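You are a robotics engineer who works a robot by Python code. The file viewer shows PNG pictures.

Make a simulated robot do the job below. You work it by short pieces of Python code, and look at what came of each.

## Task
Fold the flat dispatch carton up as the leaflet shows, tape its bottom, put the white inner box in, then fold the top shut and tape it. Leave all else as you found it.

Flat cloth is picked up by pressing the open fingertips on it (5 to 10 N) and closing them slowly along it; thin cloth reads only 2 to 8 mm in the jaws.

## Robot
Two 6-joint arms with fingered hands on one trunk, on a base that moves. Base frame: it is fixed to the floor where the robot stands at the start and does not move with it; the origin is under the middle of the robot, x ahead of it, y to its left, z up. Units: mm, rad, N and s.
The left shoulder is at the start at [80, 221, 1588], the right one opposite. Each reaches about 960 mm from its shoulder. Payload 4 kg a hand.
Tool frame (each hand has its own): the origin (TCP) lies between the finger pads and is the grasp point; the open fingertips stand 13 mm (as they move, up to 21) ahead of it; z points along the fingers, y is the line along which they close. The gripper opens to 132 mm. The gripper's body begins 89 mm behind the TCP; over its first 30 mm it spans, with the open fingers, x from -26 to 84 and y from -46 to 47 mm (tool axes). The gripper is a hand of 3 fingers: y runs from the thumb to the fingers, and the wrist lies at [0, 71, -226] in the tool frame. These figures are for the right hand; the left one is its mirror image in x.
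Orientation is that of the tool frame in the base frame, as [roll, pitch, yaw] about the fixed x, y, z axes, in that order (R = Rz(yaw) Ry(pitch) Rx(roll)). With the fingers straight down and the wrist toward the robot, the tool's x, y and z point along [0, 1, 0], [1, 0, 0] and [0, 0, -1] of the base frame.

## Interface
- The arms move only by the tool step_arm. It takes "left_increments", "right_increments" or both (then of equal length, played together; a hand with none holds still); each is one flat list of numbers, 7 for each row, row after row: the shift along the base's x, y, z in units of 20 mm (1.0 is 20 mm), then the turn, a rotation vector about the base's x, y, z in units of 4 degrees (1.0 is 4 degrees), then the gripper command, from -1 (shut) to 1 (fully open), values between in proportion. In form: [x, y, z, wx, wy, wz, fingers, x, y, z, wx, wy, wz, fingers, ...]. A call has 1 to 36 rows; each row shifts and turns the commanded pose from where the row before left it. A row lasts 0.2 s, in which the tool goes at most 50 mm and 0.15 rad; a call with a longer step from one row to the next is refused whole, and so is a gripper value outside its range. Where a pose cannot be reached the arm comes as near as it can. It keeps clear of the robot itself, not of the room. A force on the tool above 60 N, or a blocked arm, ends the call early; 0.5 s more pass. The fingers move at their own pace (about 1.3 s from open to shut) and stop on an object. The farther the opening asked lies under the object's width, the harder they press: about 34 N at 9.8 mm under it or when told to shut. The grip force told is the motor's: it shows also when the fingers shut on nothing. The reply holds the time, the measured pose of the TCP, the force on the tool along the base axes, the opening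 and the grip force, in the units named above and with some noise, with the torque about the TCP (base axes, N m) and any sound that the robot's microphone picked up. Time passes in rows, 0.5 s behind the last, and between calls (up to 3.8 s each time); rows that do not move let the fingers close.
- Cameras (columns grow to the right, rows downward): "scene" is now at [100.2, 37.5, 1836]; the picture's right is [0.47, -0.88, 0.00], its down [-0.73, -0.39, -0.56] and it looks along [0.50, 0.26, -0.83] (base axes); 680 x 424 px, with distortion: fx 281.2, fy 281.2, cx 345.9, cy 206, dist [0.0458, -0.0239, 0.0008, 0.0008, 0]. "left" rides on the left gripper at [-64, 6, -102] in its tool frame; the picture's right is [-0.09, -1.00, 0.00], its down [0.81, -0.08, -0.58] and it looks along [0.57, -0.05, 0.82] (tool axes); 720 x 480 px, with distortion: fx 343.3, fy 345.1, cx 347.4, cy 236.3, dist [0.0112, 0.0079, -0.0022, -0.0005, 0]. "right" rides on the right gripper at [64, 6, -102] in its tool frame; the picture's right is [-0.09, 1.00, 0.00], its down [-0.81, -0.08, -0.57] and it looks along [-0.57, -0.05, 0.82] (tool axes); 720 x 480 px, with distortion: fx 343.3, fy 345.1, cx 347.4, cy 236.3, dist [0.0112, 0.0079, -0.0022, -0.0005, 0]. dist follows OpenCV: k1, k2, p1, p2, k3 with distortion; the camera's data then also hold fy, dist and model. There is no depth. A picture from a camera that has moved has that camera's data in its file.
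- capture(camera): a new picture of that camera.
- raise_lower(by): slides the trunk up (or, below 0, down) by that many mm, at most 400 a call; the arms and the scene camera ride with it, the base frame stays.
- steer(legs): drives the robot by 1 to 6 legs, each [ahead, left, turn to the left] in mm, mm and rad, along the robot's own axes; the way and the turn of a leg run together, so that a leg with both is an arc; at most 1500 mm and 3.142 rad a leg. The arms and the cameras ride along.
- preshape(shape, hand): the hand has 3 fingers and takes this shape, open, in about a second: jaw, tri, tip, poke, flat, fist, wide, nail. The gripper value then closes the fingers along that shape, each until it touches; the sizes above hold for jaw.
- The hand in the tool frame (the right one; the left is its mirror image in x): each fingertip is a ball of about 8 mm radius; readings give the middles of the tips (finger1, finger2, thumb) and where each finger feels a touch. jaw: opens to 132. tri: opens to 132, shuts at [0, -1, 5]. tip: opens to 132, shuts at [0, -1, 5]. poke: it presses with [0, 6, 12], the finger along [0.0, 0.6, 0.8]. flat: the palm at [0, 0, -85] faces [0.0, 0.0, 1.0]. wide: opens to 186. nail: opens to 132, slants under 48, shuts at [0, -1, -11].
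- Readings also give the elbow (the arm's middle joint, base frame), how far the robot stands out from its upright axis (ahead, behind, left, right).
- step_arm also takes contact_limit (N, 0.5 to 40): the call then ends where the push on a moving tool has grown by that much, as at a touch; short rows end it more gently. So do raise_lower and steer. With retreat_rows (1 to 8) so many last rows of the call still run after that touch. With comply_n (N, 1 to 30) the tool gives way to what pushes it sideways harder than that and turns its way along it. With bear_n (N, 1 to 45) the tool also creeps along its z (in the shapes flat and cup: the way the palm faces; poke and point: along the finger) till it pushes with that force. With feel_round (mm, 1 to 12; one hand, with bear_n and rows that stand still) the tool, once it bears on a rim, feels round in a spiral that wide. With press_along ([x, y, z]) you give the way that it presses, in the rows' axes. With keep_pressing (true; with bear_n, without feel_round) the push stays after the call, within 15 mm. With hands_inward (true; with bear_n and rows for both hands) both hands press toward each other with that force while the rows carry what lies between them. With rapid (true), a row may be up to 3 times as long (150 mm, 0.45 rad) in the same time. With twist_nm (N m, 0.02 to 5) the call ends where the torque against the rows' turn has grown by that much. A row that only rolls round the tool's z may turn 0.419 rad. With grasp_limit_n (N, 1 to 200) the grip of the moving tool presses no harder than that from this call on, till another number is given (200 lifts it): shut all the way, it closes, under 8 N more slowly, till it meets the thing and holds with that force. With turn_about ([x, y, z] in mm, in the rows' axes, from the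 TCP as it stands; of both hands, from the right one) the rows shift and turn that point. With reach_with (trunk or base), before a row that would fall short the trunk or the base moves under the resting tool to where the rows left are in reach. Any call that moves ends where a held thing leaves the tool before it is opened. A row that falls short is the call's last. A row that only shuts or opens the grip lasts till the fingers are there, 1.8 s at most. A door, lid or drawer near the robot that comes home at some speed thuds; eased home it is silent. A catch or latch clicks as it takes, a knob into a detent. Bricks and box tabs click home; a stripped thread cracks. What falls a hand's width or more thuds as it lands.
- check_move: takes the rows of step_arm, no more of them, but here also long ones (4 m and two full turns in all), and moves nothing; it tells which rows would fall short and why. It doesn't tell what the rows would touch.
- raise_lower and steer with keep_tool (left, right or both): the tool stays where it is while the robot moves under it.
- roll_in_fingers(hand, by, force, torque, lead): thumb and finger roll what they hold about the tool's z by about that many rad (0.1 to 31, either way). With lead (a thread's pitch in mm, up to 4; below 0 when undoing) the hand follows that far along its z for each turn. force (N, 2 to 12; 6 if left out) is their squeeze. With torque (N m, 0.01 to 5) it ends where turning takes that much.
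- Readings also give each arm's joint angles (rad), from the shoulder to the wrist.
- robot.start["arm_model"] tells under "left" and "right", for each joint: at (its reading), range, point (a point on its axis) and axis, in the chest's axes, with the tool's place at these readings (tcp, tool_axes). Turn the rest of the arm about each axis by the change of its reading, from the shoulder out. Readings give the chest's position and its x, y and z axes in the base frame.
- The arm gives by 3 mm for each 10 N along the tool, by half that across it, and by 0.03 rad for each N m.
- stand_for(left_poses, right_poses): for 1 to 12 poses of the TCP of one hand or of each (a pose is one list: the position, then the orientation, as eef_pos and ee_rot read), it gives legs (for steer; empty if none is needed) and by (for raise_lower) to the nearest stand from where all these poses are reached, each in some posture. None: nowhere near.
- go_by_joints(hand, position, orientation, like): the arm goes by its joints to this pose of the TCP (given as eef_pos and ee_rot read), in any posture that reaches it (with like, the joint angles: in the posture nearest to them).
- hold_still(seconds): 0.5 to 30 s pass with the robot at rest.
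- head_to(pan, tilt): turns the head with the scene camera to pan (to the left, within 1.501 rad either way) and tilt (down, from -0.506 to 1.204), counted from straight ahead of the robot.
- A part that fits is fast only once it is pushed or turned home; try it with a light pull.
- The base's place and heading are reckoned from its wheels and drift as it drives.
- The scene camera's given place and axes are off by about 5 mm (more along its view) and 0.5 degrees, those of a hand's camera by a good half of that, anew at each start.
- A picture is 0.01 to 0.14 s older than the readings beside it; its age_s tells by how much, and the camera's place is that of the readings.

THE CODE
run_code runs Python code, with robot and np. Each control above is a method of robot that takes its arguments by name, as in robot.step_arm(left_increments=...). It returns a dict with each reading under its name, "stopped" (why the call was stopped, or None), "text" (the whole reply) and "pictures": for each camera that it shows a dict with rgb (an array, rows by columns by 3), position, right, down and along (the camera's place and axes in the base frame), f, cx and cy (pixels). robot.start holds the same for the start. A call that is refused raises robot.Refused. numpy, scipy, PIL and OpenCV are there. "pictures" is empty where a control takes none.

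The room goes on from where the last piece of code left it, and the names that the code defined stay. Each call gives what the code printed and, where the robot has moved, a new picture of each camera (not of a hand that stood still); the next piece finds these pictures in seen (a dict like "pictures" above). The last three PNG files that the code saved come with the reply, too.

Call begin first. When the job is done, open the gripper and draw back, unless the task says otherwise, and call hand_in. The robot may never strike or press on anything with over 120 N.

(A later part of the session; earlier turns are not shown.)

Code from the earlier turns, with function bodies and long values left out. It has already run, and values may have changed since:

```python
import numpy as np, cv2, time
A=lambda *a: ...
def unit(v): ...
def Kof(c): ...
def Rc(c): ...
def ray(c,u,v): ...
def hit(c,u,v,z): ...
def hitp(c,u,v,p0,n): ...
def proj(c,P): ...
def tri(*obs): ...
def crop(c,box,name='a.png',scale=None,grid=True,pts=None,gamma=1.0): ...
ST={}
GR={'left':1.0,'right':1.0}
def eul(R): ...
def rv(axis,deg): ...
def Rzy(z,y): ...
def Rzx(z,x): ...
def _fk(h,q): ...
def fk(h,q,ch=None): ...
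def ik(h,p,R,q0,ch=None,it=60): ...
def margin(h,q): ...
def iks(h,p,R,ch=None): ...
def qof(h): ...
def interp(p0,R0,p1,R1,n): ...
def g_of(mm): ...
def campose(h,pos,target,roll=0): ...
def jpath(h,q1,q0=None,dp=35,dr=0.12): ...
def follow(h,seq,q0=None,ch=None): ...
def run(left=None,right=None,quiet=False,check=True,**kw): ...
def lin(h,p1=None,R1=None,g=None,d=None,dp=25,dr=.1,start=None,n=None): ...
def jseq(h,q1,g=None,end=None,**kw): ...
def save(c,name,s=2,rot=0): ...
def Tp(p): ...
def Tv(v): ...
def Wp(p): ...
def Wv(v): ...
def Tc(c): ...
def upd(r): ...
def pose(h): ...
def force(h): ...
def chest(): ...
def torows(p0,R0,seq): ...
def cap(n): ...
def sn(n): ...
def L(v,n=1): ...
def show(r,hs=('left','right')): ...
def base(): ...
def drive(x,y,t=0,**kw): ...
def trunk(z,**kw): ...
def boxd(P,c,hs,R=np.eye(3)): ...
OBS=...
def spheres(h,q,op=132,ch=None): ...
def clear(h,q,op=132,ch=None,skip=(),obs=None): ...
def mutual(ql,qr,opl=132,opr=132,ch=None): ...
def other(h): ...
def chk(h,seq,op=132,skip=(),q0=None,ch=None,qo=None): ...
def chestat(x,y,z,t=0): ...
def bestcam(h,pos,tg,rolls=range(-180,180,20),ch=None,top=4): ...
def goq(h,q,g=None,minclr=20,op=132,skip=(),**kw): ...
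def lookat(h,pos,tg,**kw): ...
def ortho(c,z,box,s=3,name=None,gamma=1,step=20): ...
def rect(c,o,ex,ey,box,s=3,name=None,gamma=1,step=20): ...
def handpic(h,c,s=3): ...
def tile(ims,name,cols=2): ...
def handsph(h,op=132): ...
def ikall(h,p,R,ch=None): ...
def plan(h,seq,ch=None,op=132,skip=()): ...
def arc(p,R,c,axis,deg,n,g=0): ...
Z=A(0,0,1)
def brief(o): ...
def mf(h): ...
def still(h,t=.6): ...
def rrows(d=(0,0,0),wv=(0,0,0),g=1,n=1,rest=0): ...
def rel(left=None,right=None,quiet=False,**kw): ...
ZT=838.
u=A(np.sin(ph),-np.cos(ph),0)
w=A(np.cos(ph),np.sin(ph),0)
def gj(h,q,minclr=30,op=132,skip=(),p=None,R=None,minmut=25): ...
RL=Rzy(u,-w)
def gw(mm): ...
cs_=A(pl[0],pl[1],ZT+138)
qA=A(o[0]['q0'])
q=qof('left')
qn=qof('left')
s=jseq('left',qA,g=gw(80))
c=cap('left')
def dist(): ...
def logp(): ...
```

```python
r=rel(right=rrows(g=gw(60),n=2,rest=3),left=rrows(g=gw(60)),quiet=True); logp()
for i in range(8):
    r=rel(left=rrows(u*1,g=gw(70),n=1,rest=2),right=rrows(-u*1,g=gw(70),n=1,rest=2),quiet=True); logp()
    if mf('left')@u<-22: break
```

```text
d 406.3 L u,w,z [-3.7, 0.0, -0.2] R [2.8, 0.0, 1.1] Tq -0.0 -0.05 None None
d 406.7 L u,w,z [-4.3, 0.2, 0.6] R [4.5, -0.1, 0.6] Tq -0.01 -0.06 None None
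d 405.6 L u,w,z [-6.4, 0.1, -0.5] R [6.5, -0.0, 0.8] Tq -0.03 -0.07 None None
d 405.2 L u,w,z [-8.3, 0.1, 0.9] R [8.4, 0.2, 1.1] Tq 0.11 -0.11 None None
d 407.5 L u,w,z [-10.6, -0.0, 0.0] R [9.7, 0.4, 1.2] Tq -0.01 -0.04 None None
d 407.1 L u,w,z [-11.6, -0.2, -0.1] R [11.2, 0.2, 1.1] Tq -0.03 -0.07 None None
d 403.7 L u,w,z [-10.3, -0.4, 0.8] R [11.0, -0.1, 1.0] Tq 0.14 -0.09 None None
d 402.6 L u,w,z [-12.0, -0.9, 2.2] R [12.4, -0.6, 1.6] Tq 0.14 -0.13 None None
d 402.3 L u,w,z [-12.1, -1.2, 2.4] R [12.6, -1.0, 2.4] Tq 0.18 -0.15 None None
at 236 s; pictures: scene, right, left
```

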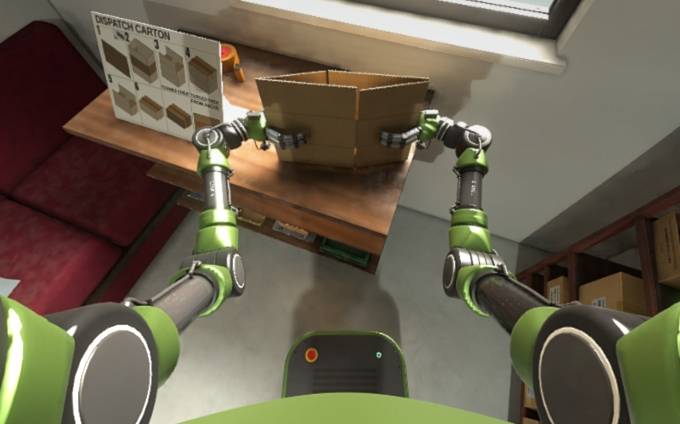

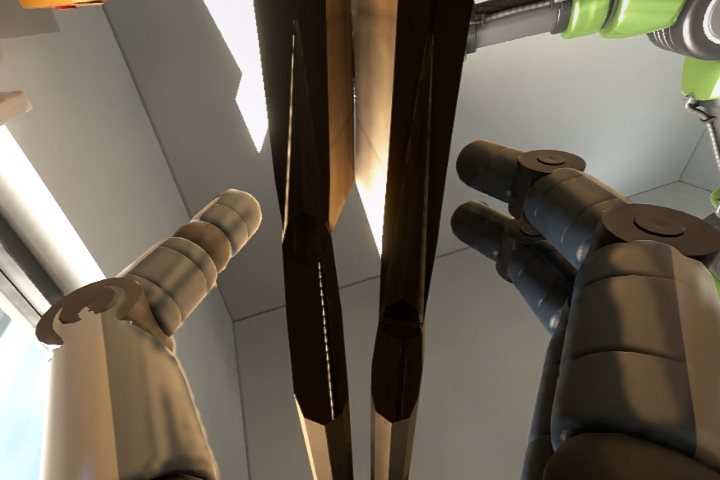

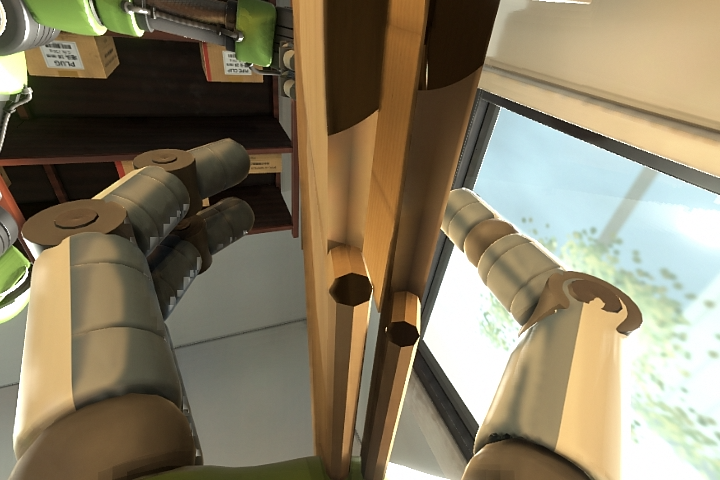

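```python
r=rel(left=rrows(Z*3,g=gw(130),n=3,rest=2),right=rrows(Z*3,g=gw(130),n=3,rest=2),quiet=True); logp()
for i in range(7):
    r=rel(left=rrows(u*3,g=gw(150),n=2,rest=3),right=rrows(-u*3,g=gw(150),n=2,rest=3),quiet=True); logp()
    if mf('left')@u<-22 or mf('left')@u>-1.5: break
S=cap('scene'); crop(S,(210,30,480,210),'a.png')
```

```text
d 394.7 L u,w,z [-4.8, -0.5, -0.8] R [5.1, 0.0, -0.2] Tq -0.03 0.08 None None
d 387.6 L u,w,z [-3.9, 0.1, -0.9] R [4.1, 0.4, -0.6] Tq -0.03 0.11 None None
d 379.0 L u,w,z [-3.2, 0.3, -0.4] R [3.6, 0.1, -0.4] Tq -0.09 0.1 None None
d 374.2 L u,w,z [-3.4, -0.1, -0.8] R [3.2, -0.2, -0.6] Tq -0.03 0.09 None None
d 367.8 L u,w,z [-2.9, -0.2, -0.8] R [2.7, 0.1, -0.3] Tq -0.05 0.05 None None
d 361.4 L u,w,z [-2.4, -0.0, -0.3] R [2.0, 0.4, -0.6] Tq -0.03 0.06 None None
d 354.7 L u,w,z [-2.4, -0.2, -0.6] R [2.1, 0.3, -0.7] Tq -0.07 0.09 None None
d 350.9 L u,w,z [-4.0, 1.0, -0.9] R [4.0, -0.9, -0.4] Tq -0.05 0.07 [None, None, [-0.2, -79.1, 3.4]] [[11.2, 77.5, 3.7], [-12.6, 77.8, 3.3], None]
at 245 s; pictures: scene, right, left, a.png
```

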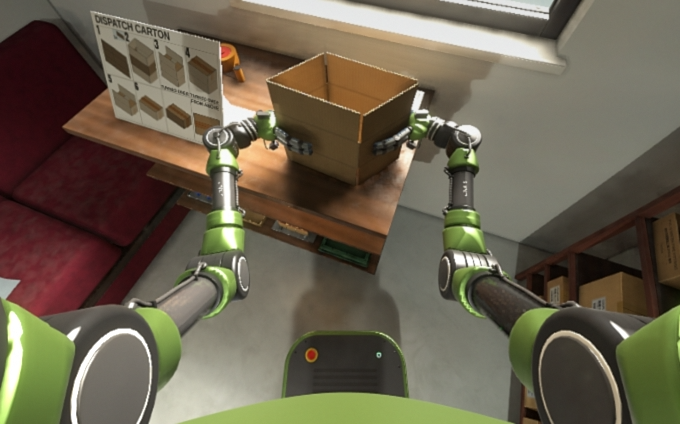

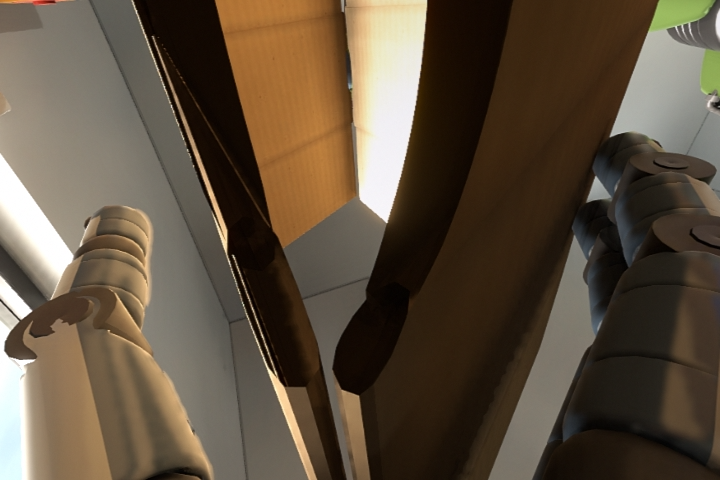

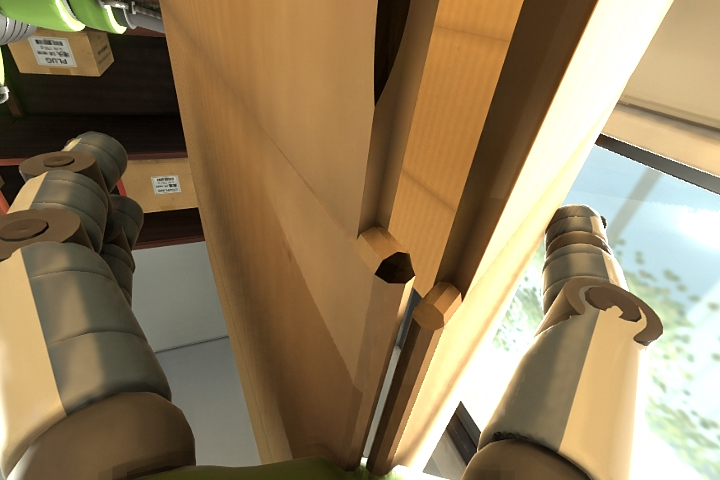

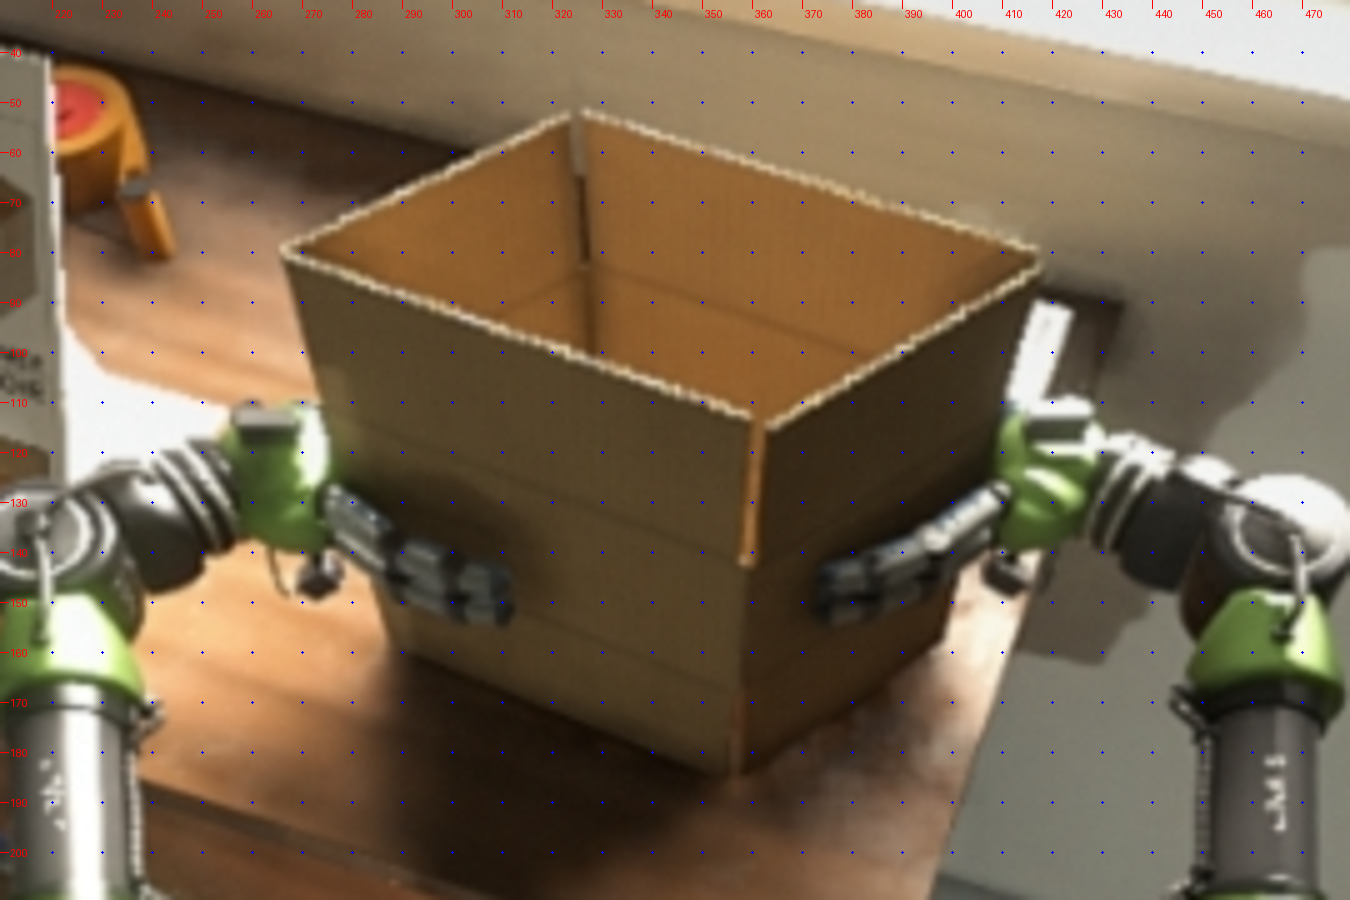

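```python
r=rel(left=rrows(g=1,n=3,rest=2),right=rrows(g=1,n=3,rest=2),quiet=True); logp()
def aboutpalm(h,deg,n=4,d=(0,0,0),g=1):
    p,R=pose(h); c=p-R[:,2]*90; dp=(c+rv(Z,deg)@(p-c))-p+A(d)
    return rrows(dp,Z*deg,g,n,2)
r=rel(left=aboutpalm('left',9,d=u*2),right=aboutpalm('right',9,d=-u*2),quiet=True)
def dist():
    a=[p-R[:,2]*90 for p,R in(pose('left'),pose('right'))]; return np.linalg.norm((a[1]-a[0])[:2])
logp()
for i in range(8):
    r=rel(left=rrows(u*4,g=1,n=2,rest=3),right=rrows(-u*4,g=1,n=2,rest=3),quiet=True); logp()
    if mf('left')@u<-7 or dist()<285: break
S=cap('scene'); crop(S,(210,30,480,210),'a.png')
```

```text
d 348.2 L u,w,z [-2.3, 0.2, -0.5] R [2.5, -0.2, -0.5] Tq -0.08 0.03 None None
d 345.0 L u,w,z [-1.8, 0.1, -0.4] R [1.4, -0.3, -0.6] Tq -0.02 0.03 None None
d 335.5 L u,w,z [-1.8, -0.3, -0.4] R [2.0, -0.0, -0.5] Tq -0.03 0.03 None None
d 328.9 L u,w,z [-2.0, -0.3, -1.0] R [1.7, -0.0, -0.7] Tq 0.0 0.07 None None
d 321.1 L u,w,z [-1.3, 0.3, -0.8] R [1.8, 0.1, -0.5] Tq -0.09 0.05 None None
d 310.9 L u,w,z [-1.6, -0.0, -0.5] R [1.7, -0.0, -0.7] Tq 0.0 0.09 None None
d 303.4 L u,w,z [-1.8, 0.2, -0.4] R [1.3, -0.1, -0.2] Tq -0.04 0.05 None None
d 296.0 L u,w,z [-1.2, 0.4, -0.5] R [1.8, -0.2, -0.6] Tq -0.05 0.02 None None
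d 290.3 L u,w,z [-1.5, -0.4, -0.6] R [1.5, 0.1, -0.6] Tq -0.06 0.07 None None
d 282.8 L u,w,z [-3.4, 1.7, -0.7] R [3.3, -1.8, -0.1] Tq -0.08 0.09 [None, None, [-0.5, -99.0, -9.5]] [[12.6, 98.2, -8.3], [-12.1, 98.1, -8.1], None]
at 257 s; pictures: scene, right, left, a.png
```

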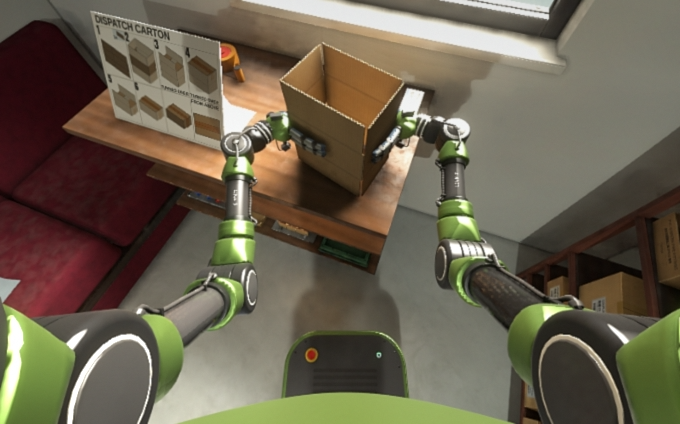

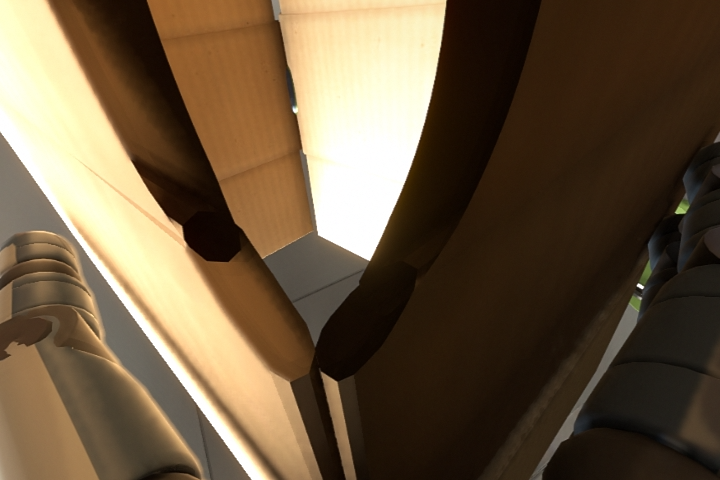

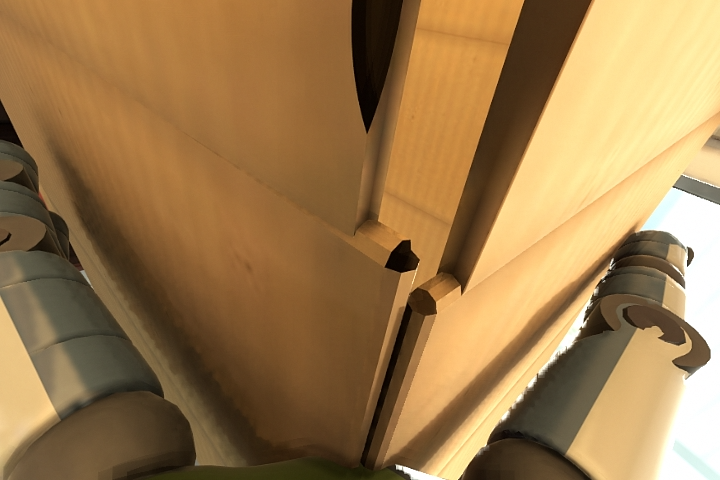

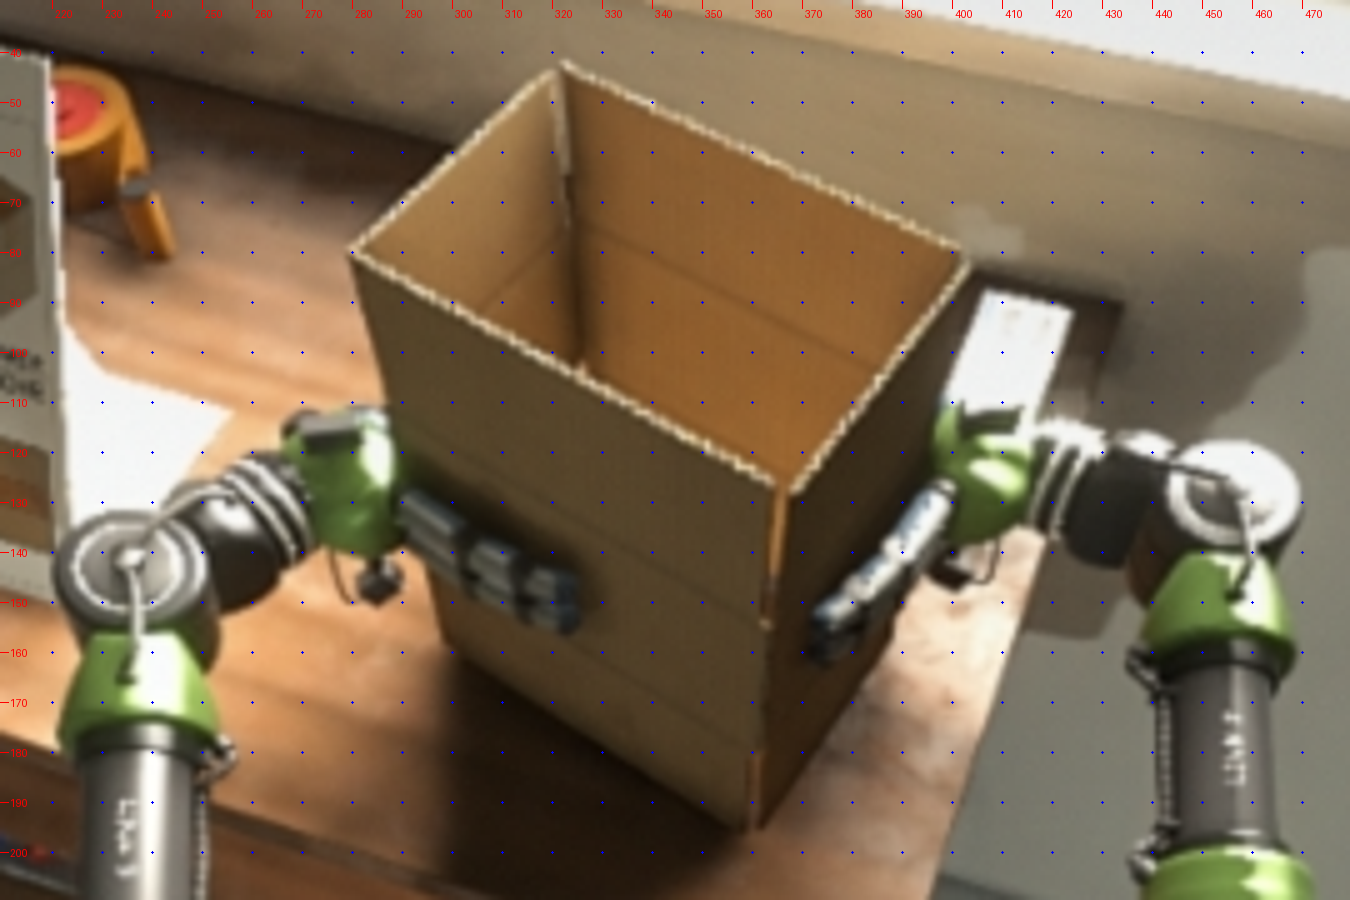

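```python
r=rel(left=aboutpalm('left',5,d=u*2),right=aboutpalm('right',5,d=-u*2),quiet=True); logp()
for i in range(4):
    r=rel(left=rrows(u*2,g=1,n=2,rest=3),right=rrows(-u*2,g=1,n=2,rest=3),quiet=True); logp()
    if mf('left')@u<-3.5: break
def topq(S,px,z=ZT+276):
    P=A([hit(S,*p,z) for p in px]); a,b,c,d=P
    th=np.degrees(np.arccos(unit(b-a)@unit(d-a))); th2=np.degrees(np.arccos(unit(b-c)@unit(d-c)))
    print(P.round(),'sides',L([np.linalg.norm(P[i]-P[(i+1)%4]) for i in range(4)]),'angle',round(th,1),round(th2,1)); return P
S=cap('scene'); crop(S,(260,30,420,210),'a.png')
for i in range(3):
    r=rel(left=rrows(-Z*1,g=1,n=1,rest=3),right=rrows(-Z*1,g=1,n=1,rest=3),quiet=True); logp()
    if mf('left')[2]+mf('right')[2]>-.3: break
for i in range(12):
    r=rel(left=rrows(-u*3,g=1,n=1,rest=4),right=rrows(u*3,g=1,n=1,rest=4),quiet=True); logp()
S=cap('scene'); crop(S,(260,30,420,210),'b.png')
```

```text
d 281.5 L u,w,z [-4.3, -6.1, -0.3] R [4.7, 6.2, -0.4] Tq 0.0 0.04 [[-11.5, 99.1, -8.9], [11.4, 99.1, -9.4], None] [None, None, [0.1, -99.4, -9.1]]
d 278.4 L u,w,z [-7.1, -9.7, -1.0] R [6.8, 9.8, -0.3] Tq -0.02 -0.01 [[-10.9, 98.3, -7.6], [11.5, 99.6, -8.3], None] [None, [-11.9, 95.8, -5.7], [0.1, -98.6, -10.3]]
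d 278.6 L u,w,z [-6.1, -9.2, -0.0] R [6.5, 9.2, -0.1] Tq 0.02 -0.01 [[-10.7, 99.8, -9.2], [11.9, 98.4, -9.1], None] [None, None, [0.2, -99.2, -9.6]]
d 283.3 L u,w,z [-5.2, -8.6, 1.2] R [5.9, 8.7, -0.5] Tq -0.02 0.05 [[-10.9, 99.2, -7.3], [12.1, 99.2, -8.7], None] [None, None, [-0.4, -99.2, -10.2]]
d 287.0 L u,w,z [-4.0, -5.7, 0.4] R [4.4, 5.8, -0.6] Tq -0.06 0.03 [[-11.0, 98.1, -7.8], [12.0, 98.2, -8.0], None] [None, None, [0.0, -99.7, -10.3]]
d 292.5 L u,w,z [-3.6, -4.5, -0.2] R [3.6, 4.2, -0.5] Tq -0.03 -0.01 [[-11.0, 96.6, -6.9], [12.0, 97.1, -6.0], None] [None, None, [-0.2, -99.6, -10.2]]
d 298.9 L u,w,z [-2.2, -2.6, 0.6] R [2.3, 3.0, -0.6] Tq -0.0 0.02 [[-11.8, 98.1, -7.7], [12.1, 96.9, -8.2], None] [None, None, [-0.2, -96.9, -7.4]]
d 304.0 L u,w,z [-1.5, -1.8, 0.1] R [1.5, 1.5, -0.2] Tq -0.01 0.02 [None, [12.1, 97.2, -7.2], None] [None, None, [0.3, -96.2, -6.8]]
d 307.3 L u,w,z [-0.3, 0.2, 0.4] R [0.5, -0.1, -0.0] Tq -0.03 -0.02 None None
d 314.7 L u,w,z [-0.2, -0.0, 0.4] R [0.6, 0.0, -0.3] Tq -0.03 0.01 None None
d 318.4 L u,w,z [-0.2, 0.0, -0.0] R [-0.1, 0.3, 0.1] Tq -0.01 -0.01 None None
d 325.4 L u,w,z [-0.3, -0.3, -0.3] R [0.1, -0.3, -0.1] Tq 0.02 -0.01 None None
d 334.1 L u,w,z [-0.0, -0.3, 0.2] R [-0.1, -0.1, -0.2] Tq -0.06 0.01 None None
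d 339.2 L u,w,z [0.0, 0.1, 0.2] R [0.2, 0.1, -0.1] Tq 0.01 -0.03 None None
d 344.7 L u,w,z [0.0, 0.0, 0.2] R [0.1, 0.0, -0.0] Tq -0.01 0.0 None None
at 277 s; pictures: scene, right, left, a.png, b.png
```

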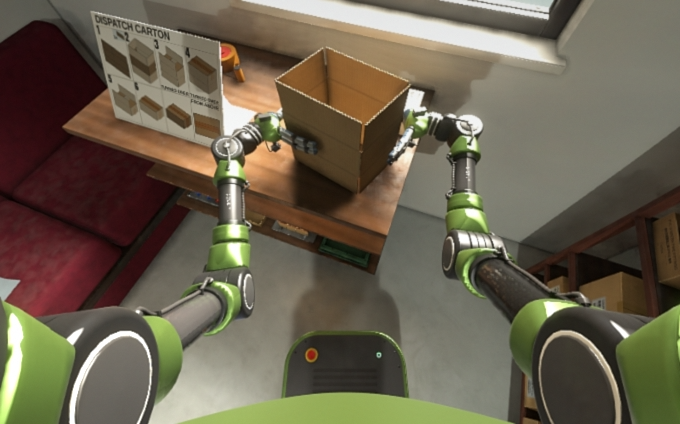

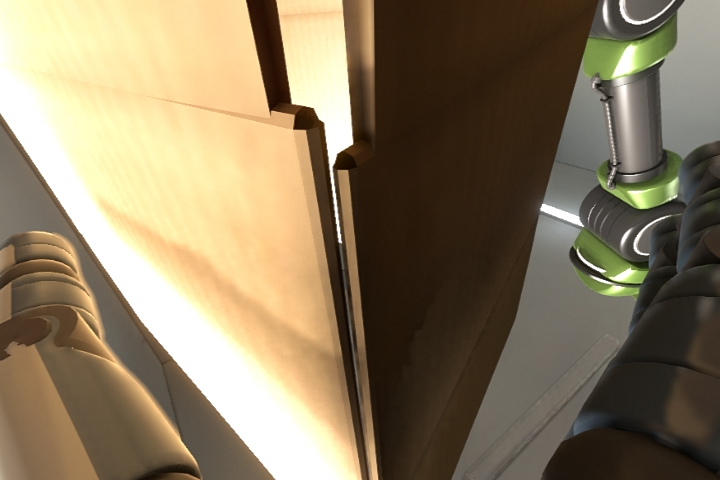

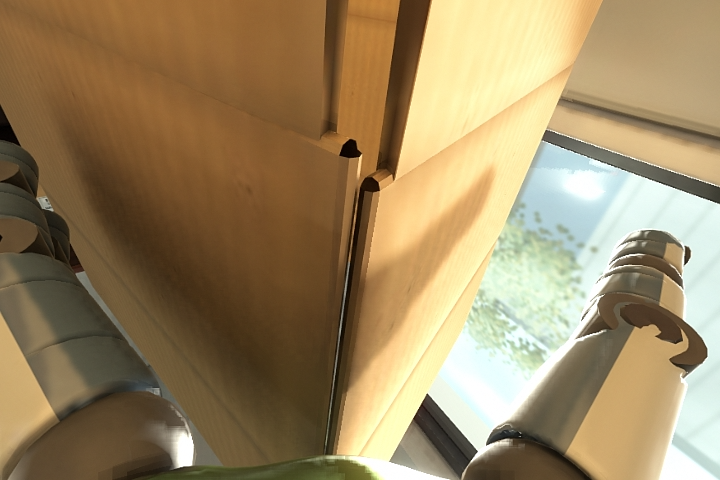

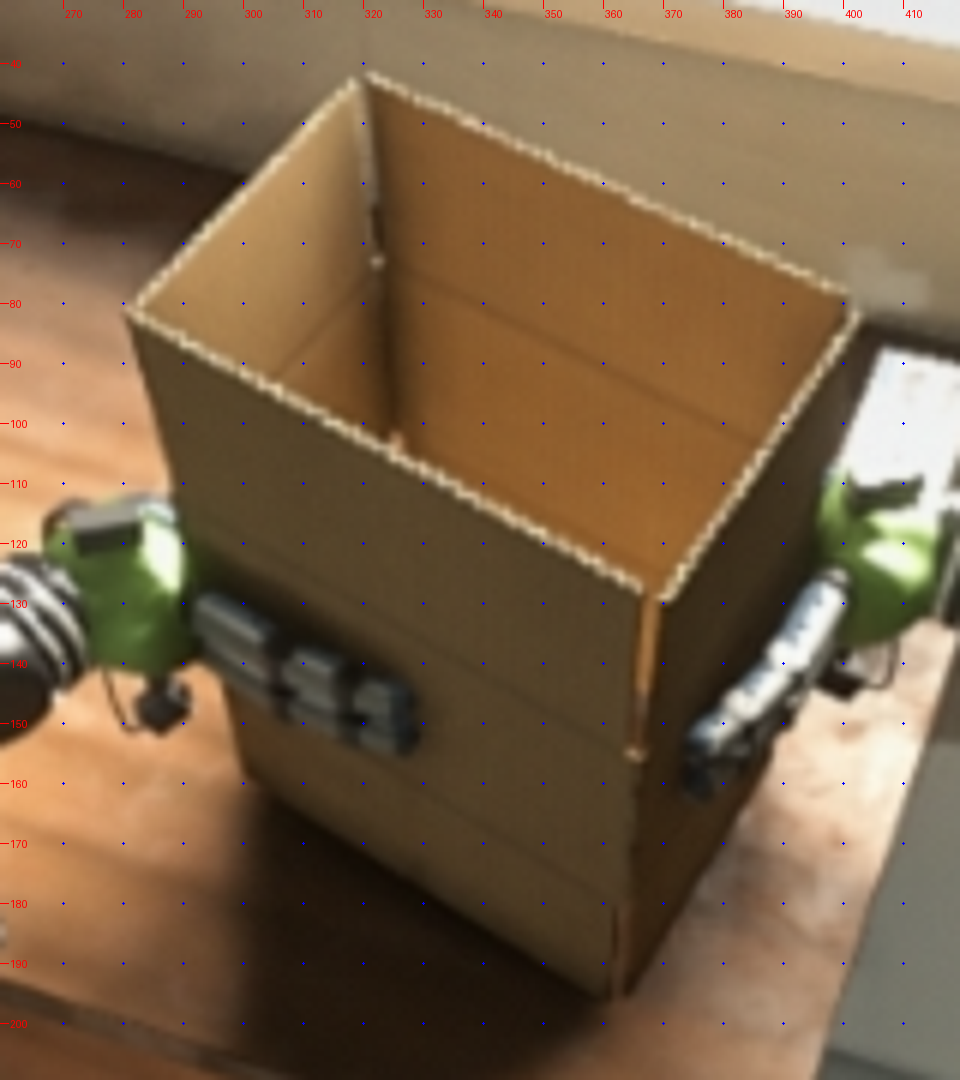

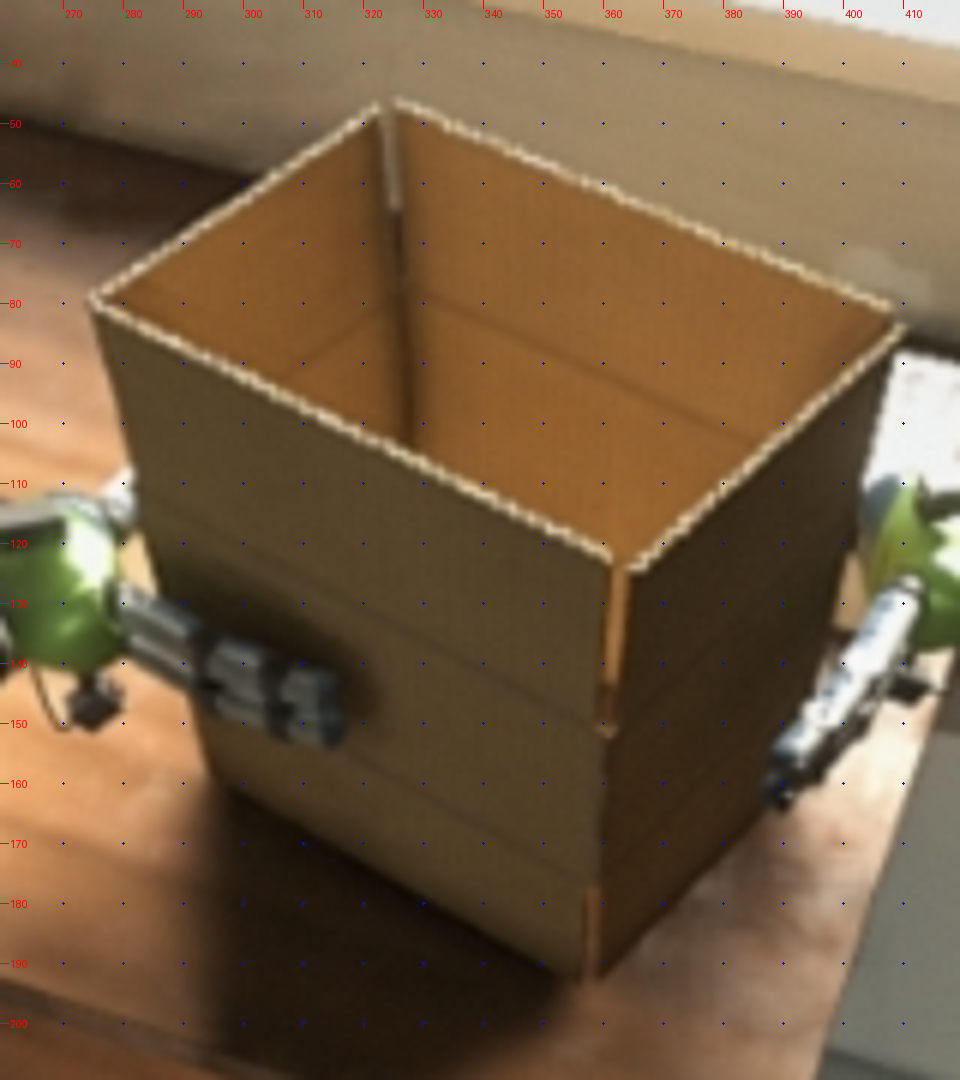

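```python
P=topq(S,[(274,79.5),(324,46),(411,82.5),(363,124)])
still('left',10); S2_=cap('scene')
d=np.abs(S2_['rgb'].astype(int)-S['rgb'].astype(int)); crop(np.clip(d*4,0,255).astype(np.uint8),(260,30,420,210),'a.png')
print([ (p-R[:,2]*90).round() for p,R in(pose('left'),pose('right'))])
```

```text
[[ 154.  344. 1114.]
 [ 311.  285. 1114.]
 [ 249.   49. 1114.]
 [  91.  111. 1114.]] sides [167.6, 244.0, 169.4, 241.7] angle 84.3 83.1
[array([151., 361., 975.]), array([268.,  36., 980.])]
at 287 s; pictures: scene, a.png
```

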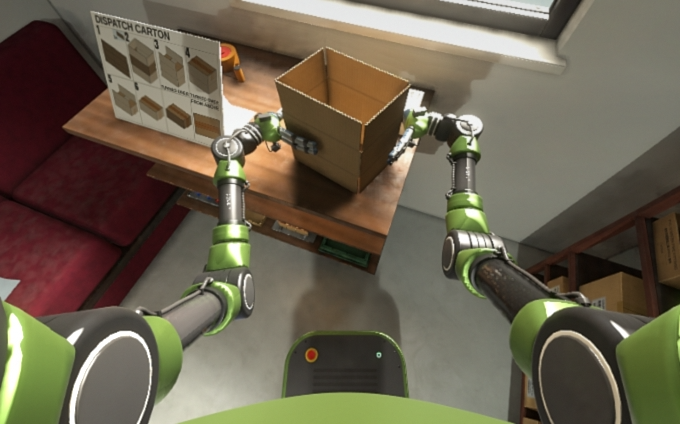

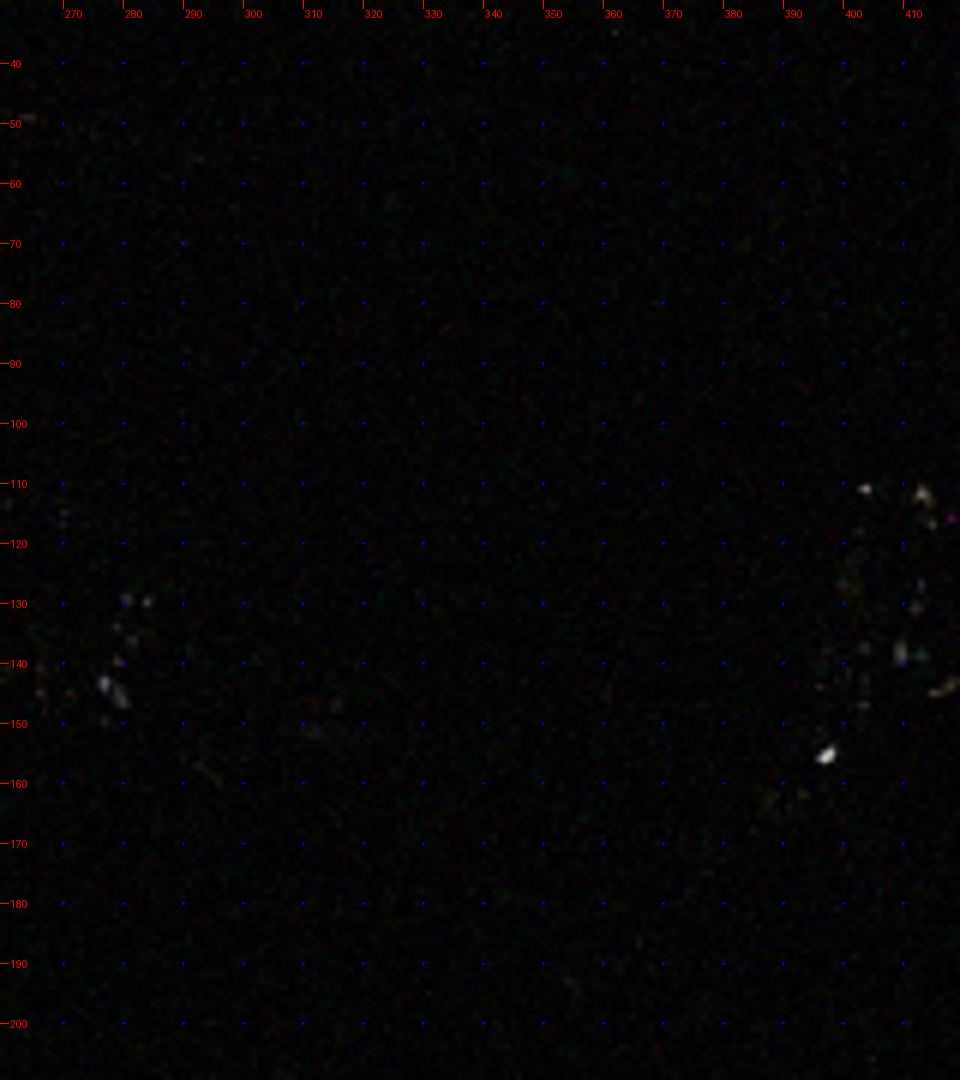

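```python
cl=sn('left'); cr=sn('right')
print('A',hit(cl,362,168,ZT+87.5),'C',hit(cr,326,140,ZT+87.5))
print(tri((cl,362,168),(S,293.5,140)))
crop(cl,(300,100,420,220),'a.png',gamma=.6); crop(cr,(270,80,390,200),'b.png',gamma=.6)
OBS.pop('carton',None)
bis=unit([0.457,-0.89,0]); yb=A(bis[1],-bis[0],0)
Apt=A(159,343,ZT+139); Cpt=A(256,52,ZT+139)
RLb=Rzy(bis,yb); RRb=Rzy(-bis,yb)
pl,Rl=pose('left'); pr,Rr=pose('right')
sl=lin('left',Apt-bis*25,RLb,n=8); sr=lin('right',Cpt+bis*25,RRb,n=8)
print(chk('left',sl,186),chk('right',sr,186))
run(left=sl,right=sr)
run(left=lin('left',g=gw(44))*5,right=lin('right',g=gw(44))*5)
```

```text
A [159.832 342.212 925.5  ] C [254.95   53.059 925.5  ]
(array([159.277, 336.294, 922.797]), [5.9, 5.9])
{'err': np.float64(0.0), 'mar': 0.91, 'clr': (53, 'table', 16), 'mut': (189, 8, 8), 'q': [0.35, 0.41, 0.0, 1.32, -1.65, 1.1, 0.18]} {'err': np.float64(0.1), 'mar': 0.69, 'clr': (49, 'white', 18), 'mut': (182, 0, 4), 'q': [0.31, 0.58, 0.0, 1.05, -1.59, 1.32, 0.06]}
t 289.2 stopped None
  left [146.3, 363.5, 977.1] z [0.45, -0.89, 0.0] y [-0.89, -0.45, -0.0] F [1.2, 0.8, -0.5] T [-0.0, -0.03, -0.04] open 185.5 ff 0.1 q [0.35, 0.39, 0.0, 1.35, -1.66, 1.1, 0.19]
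  right [270.4, 29.8, 977.2] z [-0.46, 0.89, 0.0] y [-0.89, -0.46, 0.0] F [-0.3, 0.7, 0.4] T [0.0, 0.01, -0.03] open 185.4 ff 0.1 q [0.32, 0.58, 0.0, 1.05, -1.58, 1.32, 0.06]
t 292.8 stopped None
  left [146.3, 363.4, 977.2] z [0.45, -0.89, 0.0] y [-0.89, -0.45, 0.0] F [0.6, -1.0, -1.0] T [-0.02, -0.02, -0.02] open 44.0 ff 0.1 q [0.35, 0.39, 0.0, 1.35, -1.66, 1.1, 0.19]
  right [270.4, 29.9, 977.2] z [-0.46, 0.89, 0.0] y [-0.89, -0.46, 0.0] F [-0.3, -0.7, 0.1] T [0.04, 0.02, 0.0] open 44.5 ff 0.1 q [0.32, 0.57, 0.0, 1.05, -1.58, 1.32, 0.06]
  + left_mean force [-0.05, 0.05, 0.06]
  + right_mean force [0.2, 0.04, -0.07]
at 293 s; pictures: scene, right, left, a.png, b.png
```

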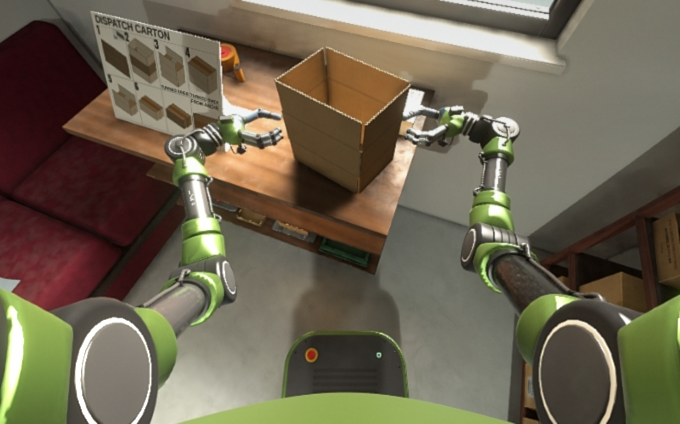

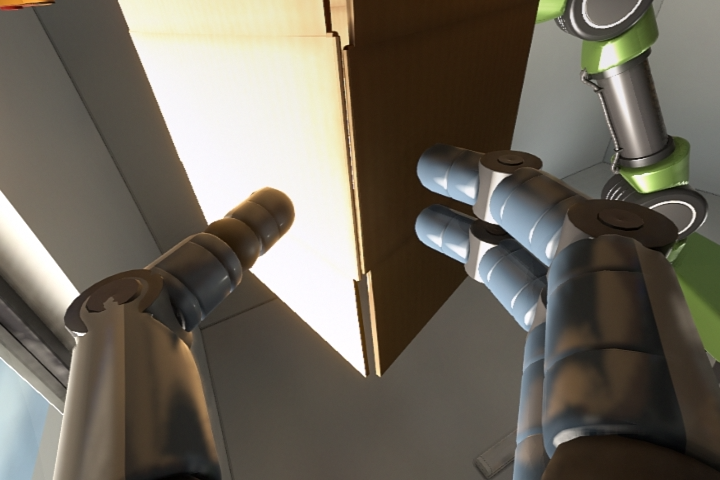

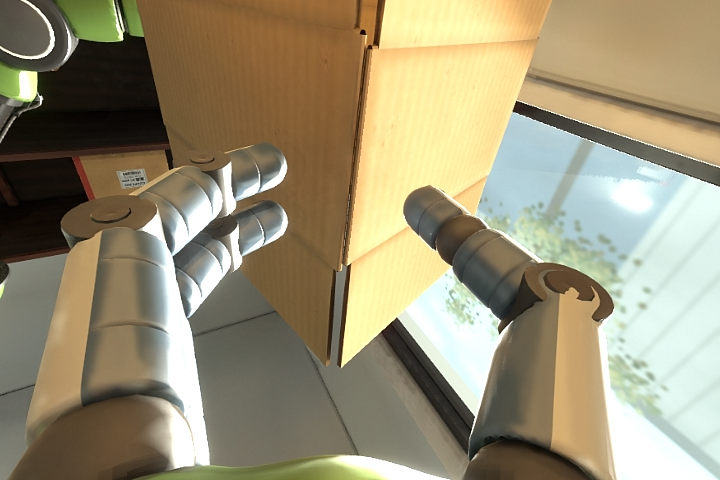

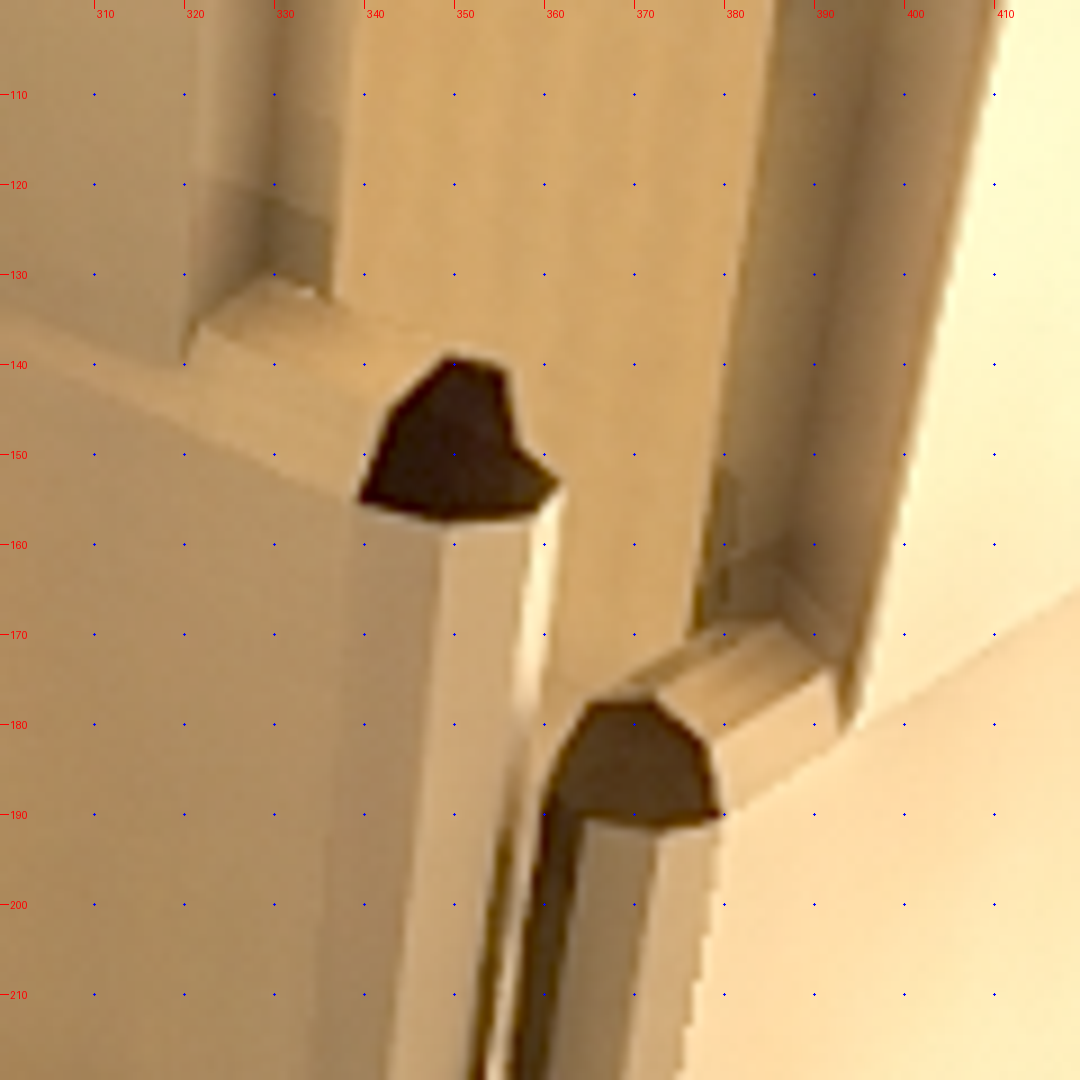

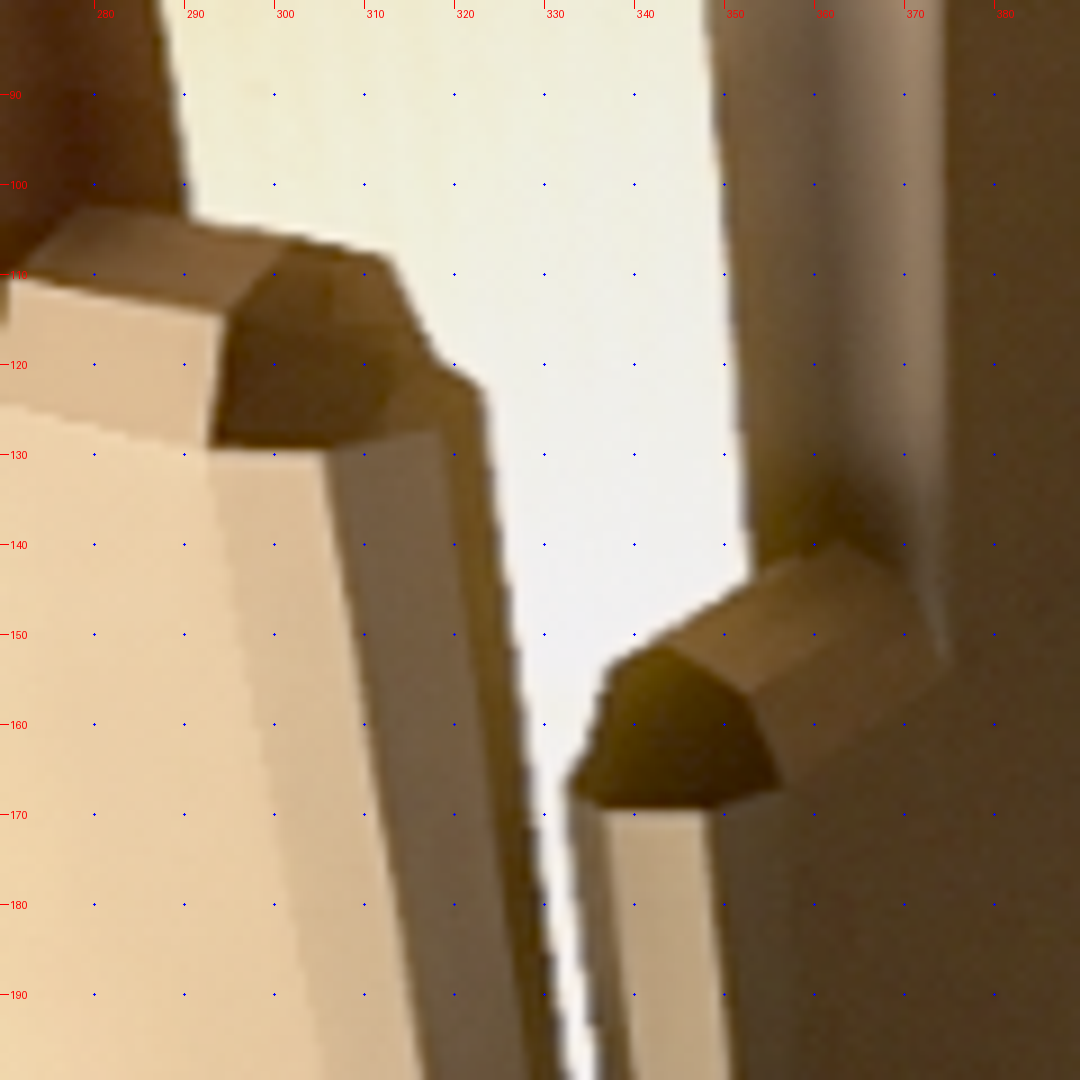

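```python
from scipy.optimize import minimize
from scipy.ndimage import gaussian_filter, map_coordinates
BL,BW=243.,168.
def rimpts(x,z):
    cx,cy,yaw,th=x; a=A(np.cos(np.radians(yaw)),np.sin(np.radians(yaw)),0)*BL; b=A(np.cos(np.radians(yaw+th)),np.sin(np.radians(yaw+th)),0)*BW
    A_=A(cx,cy,z)-a/2-b/2; return A([A_,A_+b,A_+a+b,A_+a])
def fitrim(S,x0,z=ZT+276):
    g=S['rgb'].astype(float).mean(2); t=np.linspace(.08,.92,25)[:,None]; x=A(x0)
    for sg in (2.5,1.2,.7):
        rdg=gaussian_filter(g,sg)-gaussian_filter(g,sg*2.5)
        def f(x):
            P=rimpts(x,z); P=np.vstack([P[i]+(P[(i+1)%4]-P[i])*t-Z*(3*(i%2==0)) for i in range(4)]); uv=proj(S,P)
            return -map_coordinates(rdg,[uv[:,1],uv[:,0]],order=1).mean()
        r=minimize(f,x,method='Nelder-Mead',options=dict(initial_simplex=np.vstack([x,x+np.diag([4,4,2,3])*sg/2]),xatol=.05,fatol=.01)); x=r.x
    return x,round(-r.fun,1)
S=cap('scene'); xr,sc=fitrim(S,(201,197,-105,84)); print(xr,sc)
dg=unit(Cpt-Apt)
run(left=lin('left',Apt+bis*6,RLb,dp=8),right=lin('right',Cpt-bis*6,RRb,dp=8),quiet=True)
for i in range(14):
    r=rel(left=rrows(dg*2,g=gw(44),n=1,rest=3),right=rrows(-dg*2,g=gw(44),n=1,rest=3),quiet=True)
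    S=cap('scene'); xr,sc=fitrim(S,xr); print(L(xr),sc,L(mf('left')),L(mf('right')),ST.get('left_touch'),ST.get('right_touch'))
    if xr[3]>104.5 or np.linalg.norm(mf('left'))>7: break
crop(S,(260,30,420,210),'a.png',pts=proj(S,rimpts(xr,ZT+276)))
```

```text
[ 202.207  197.202 -104.929   83.538] 23.1
[201.3, 197.8, -105.0, 83.8] 23.3 [0.0, 0.1, 0.1] [0.3, -0.6, -0.3] None None
[201.0, 198.0, -105.1, 83.6] 23.4 [-0.4, 0.5, -0.1] [0.5, -0.6, 0.1] None [None, None, [0.5, -25.1, 9.2]]
[200.1, 197.3, -106.1, 84.1] 22.9 [-0.3, 0.9, -0.0] [0.5, -1.1, 0.4] [None, [12.2, 24.5, 9.5], [-0.7, -25.4, 10.6]] [[12.8, 25.1, 11.4], None, [-0.5, -25.0, 10.2]]
[200.3, 197.7, -106.5, 85.9] 23.9 [-0.6, 1.2, 0.0] [0.7, -1.4, -0.0] [[-11.2, 24.5, 11.1], [11.4, 25.6, 9.9], [0.5, -25.3, 8.8]] [[12.5, 24.6, 9.8], [-12.4, 26.0, 10.3], [-0.6, -25.3, 9.9]]
[200.5, 197.6, -107.1, 88.2] 24.0 [-0.3, 2.1, 0.5] [0.3, -1.7, 0.0] [[-11.3, 25.1, 10.9], [11.2, 25.5, 10.1], [0.4, -25.6, 9.5]] [[11.3, 25.8, 9.9], [-11.6, 24.8, 9.8], [0.6, -25.8, 9.8]]
[200.4, 197.1, -107.6, 90.3] 24.1 [-0.2, 2.0, -0.0] [0.8, -1.4, -0.3] [[-10.5, 25.3, 9.9], [12.0, 24.5, 9.9], [-0.3, -25.8, 9.2]] [[12.1, 25.3, 9.8], [-12.2, 26.3, 10.4], [-0.2, -26.5, 10.1]]
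[200.1, 197.3, -108.6, 92.8] 24.1 [-0.4, 2.4, 1.0] [0.2, -2.4, -0.3] [[-11.4, 25.6, 9.2], [11.7, 25.7, 10.2], [-0.3, -25.9, 9.1]] [[12.0, 26.3, 11.2], [-10.6, 27.5, 12.6], [-0.1, -26.7, 10.3]]
[200.1, 197.9, -109.0, 95.2] 24.2 [-0.8, 2.4, 0.2] [0.2, -2.2, -0.4] [[-11.3, 25.8, 10.5], [11.8, 26.4, 9.9], [-0.4, -25.4, 10.1]] [[11.8, 28.3, 13.2], [-10.4, 27.1, 11.8], [-0.3, -25.0, 9.3]]
[200.7, 198.3, -109.6, 97.7] 24.3 [-0.3, 2.3, -0.1] [0.4, -2.1, -0.8] [[-10.7, 25.1, 10.6], [12.8, 25.9, 12.3], [0.3, -27.6, 10.1]] [[11.6, 27.1, 13.4], [-11.3, 28.5, 13.0], [-0.1, -25.9, 10.2]]
[200.0, 198.0, -110.2, 100.6] 24.4 [-0.4, 2.4, 0.6] [0.3, -2.5, -0.5] [[-10.8, 25.2, 10.9], [12.7, 27.0, 12.6], [0.7, -27.1, 10.9]] [[12.8, 27.2, 13.2], [-10.5, 29.5, 14.2], [0.0, -25.8, 9.3]]
[199.8, 197.7, -110.9, 103.0] 24.6 [-0.1, 1.7, -0.1] [0.3, -2.3, -0.2] [[-10.7, 25.3, 10.7], [13.2, 25.8, 11.5], [-0.2, -26.3, 9.5]] [None, [-11.0, 29.4, 13.5], None]
[199.7, 197.7, -111.4, 105.3] 24.4 [-0.3, 1.7, 0.1] [0.2, -2.0, 0.0] [[-10.8, 24.8, 10.7], [11.8, 24.6, 10.7], [-0.4, -25.7, 11.2]] [[12.2, 30.0, 14.8], None, None]
at 309 s; pictures: scene, right, left, a.png
```

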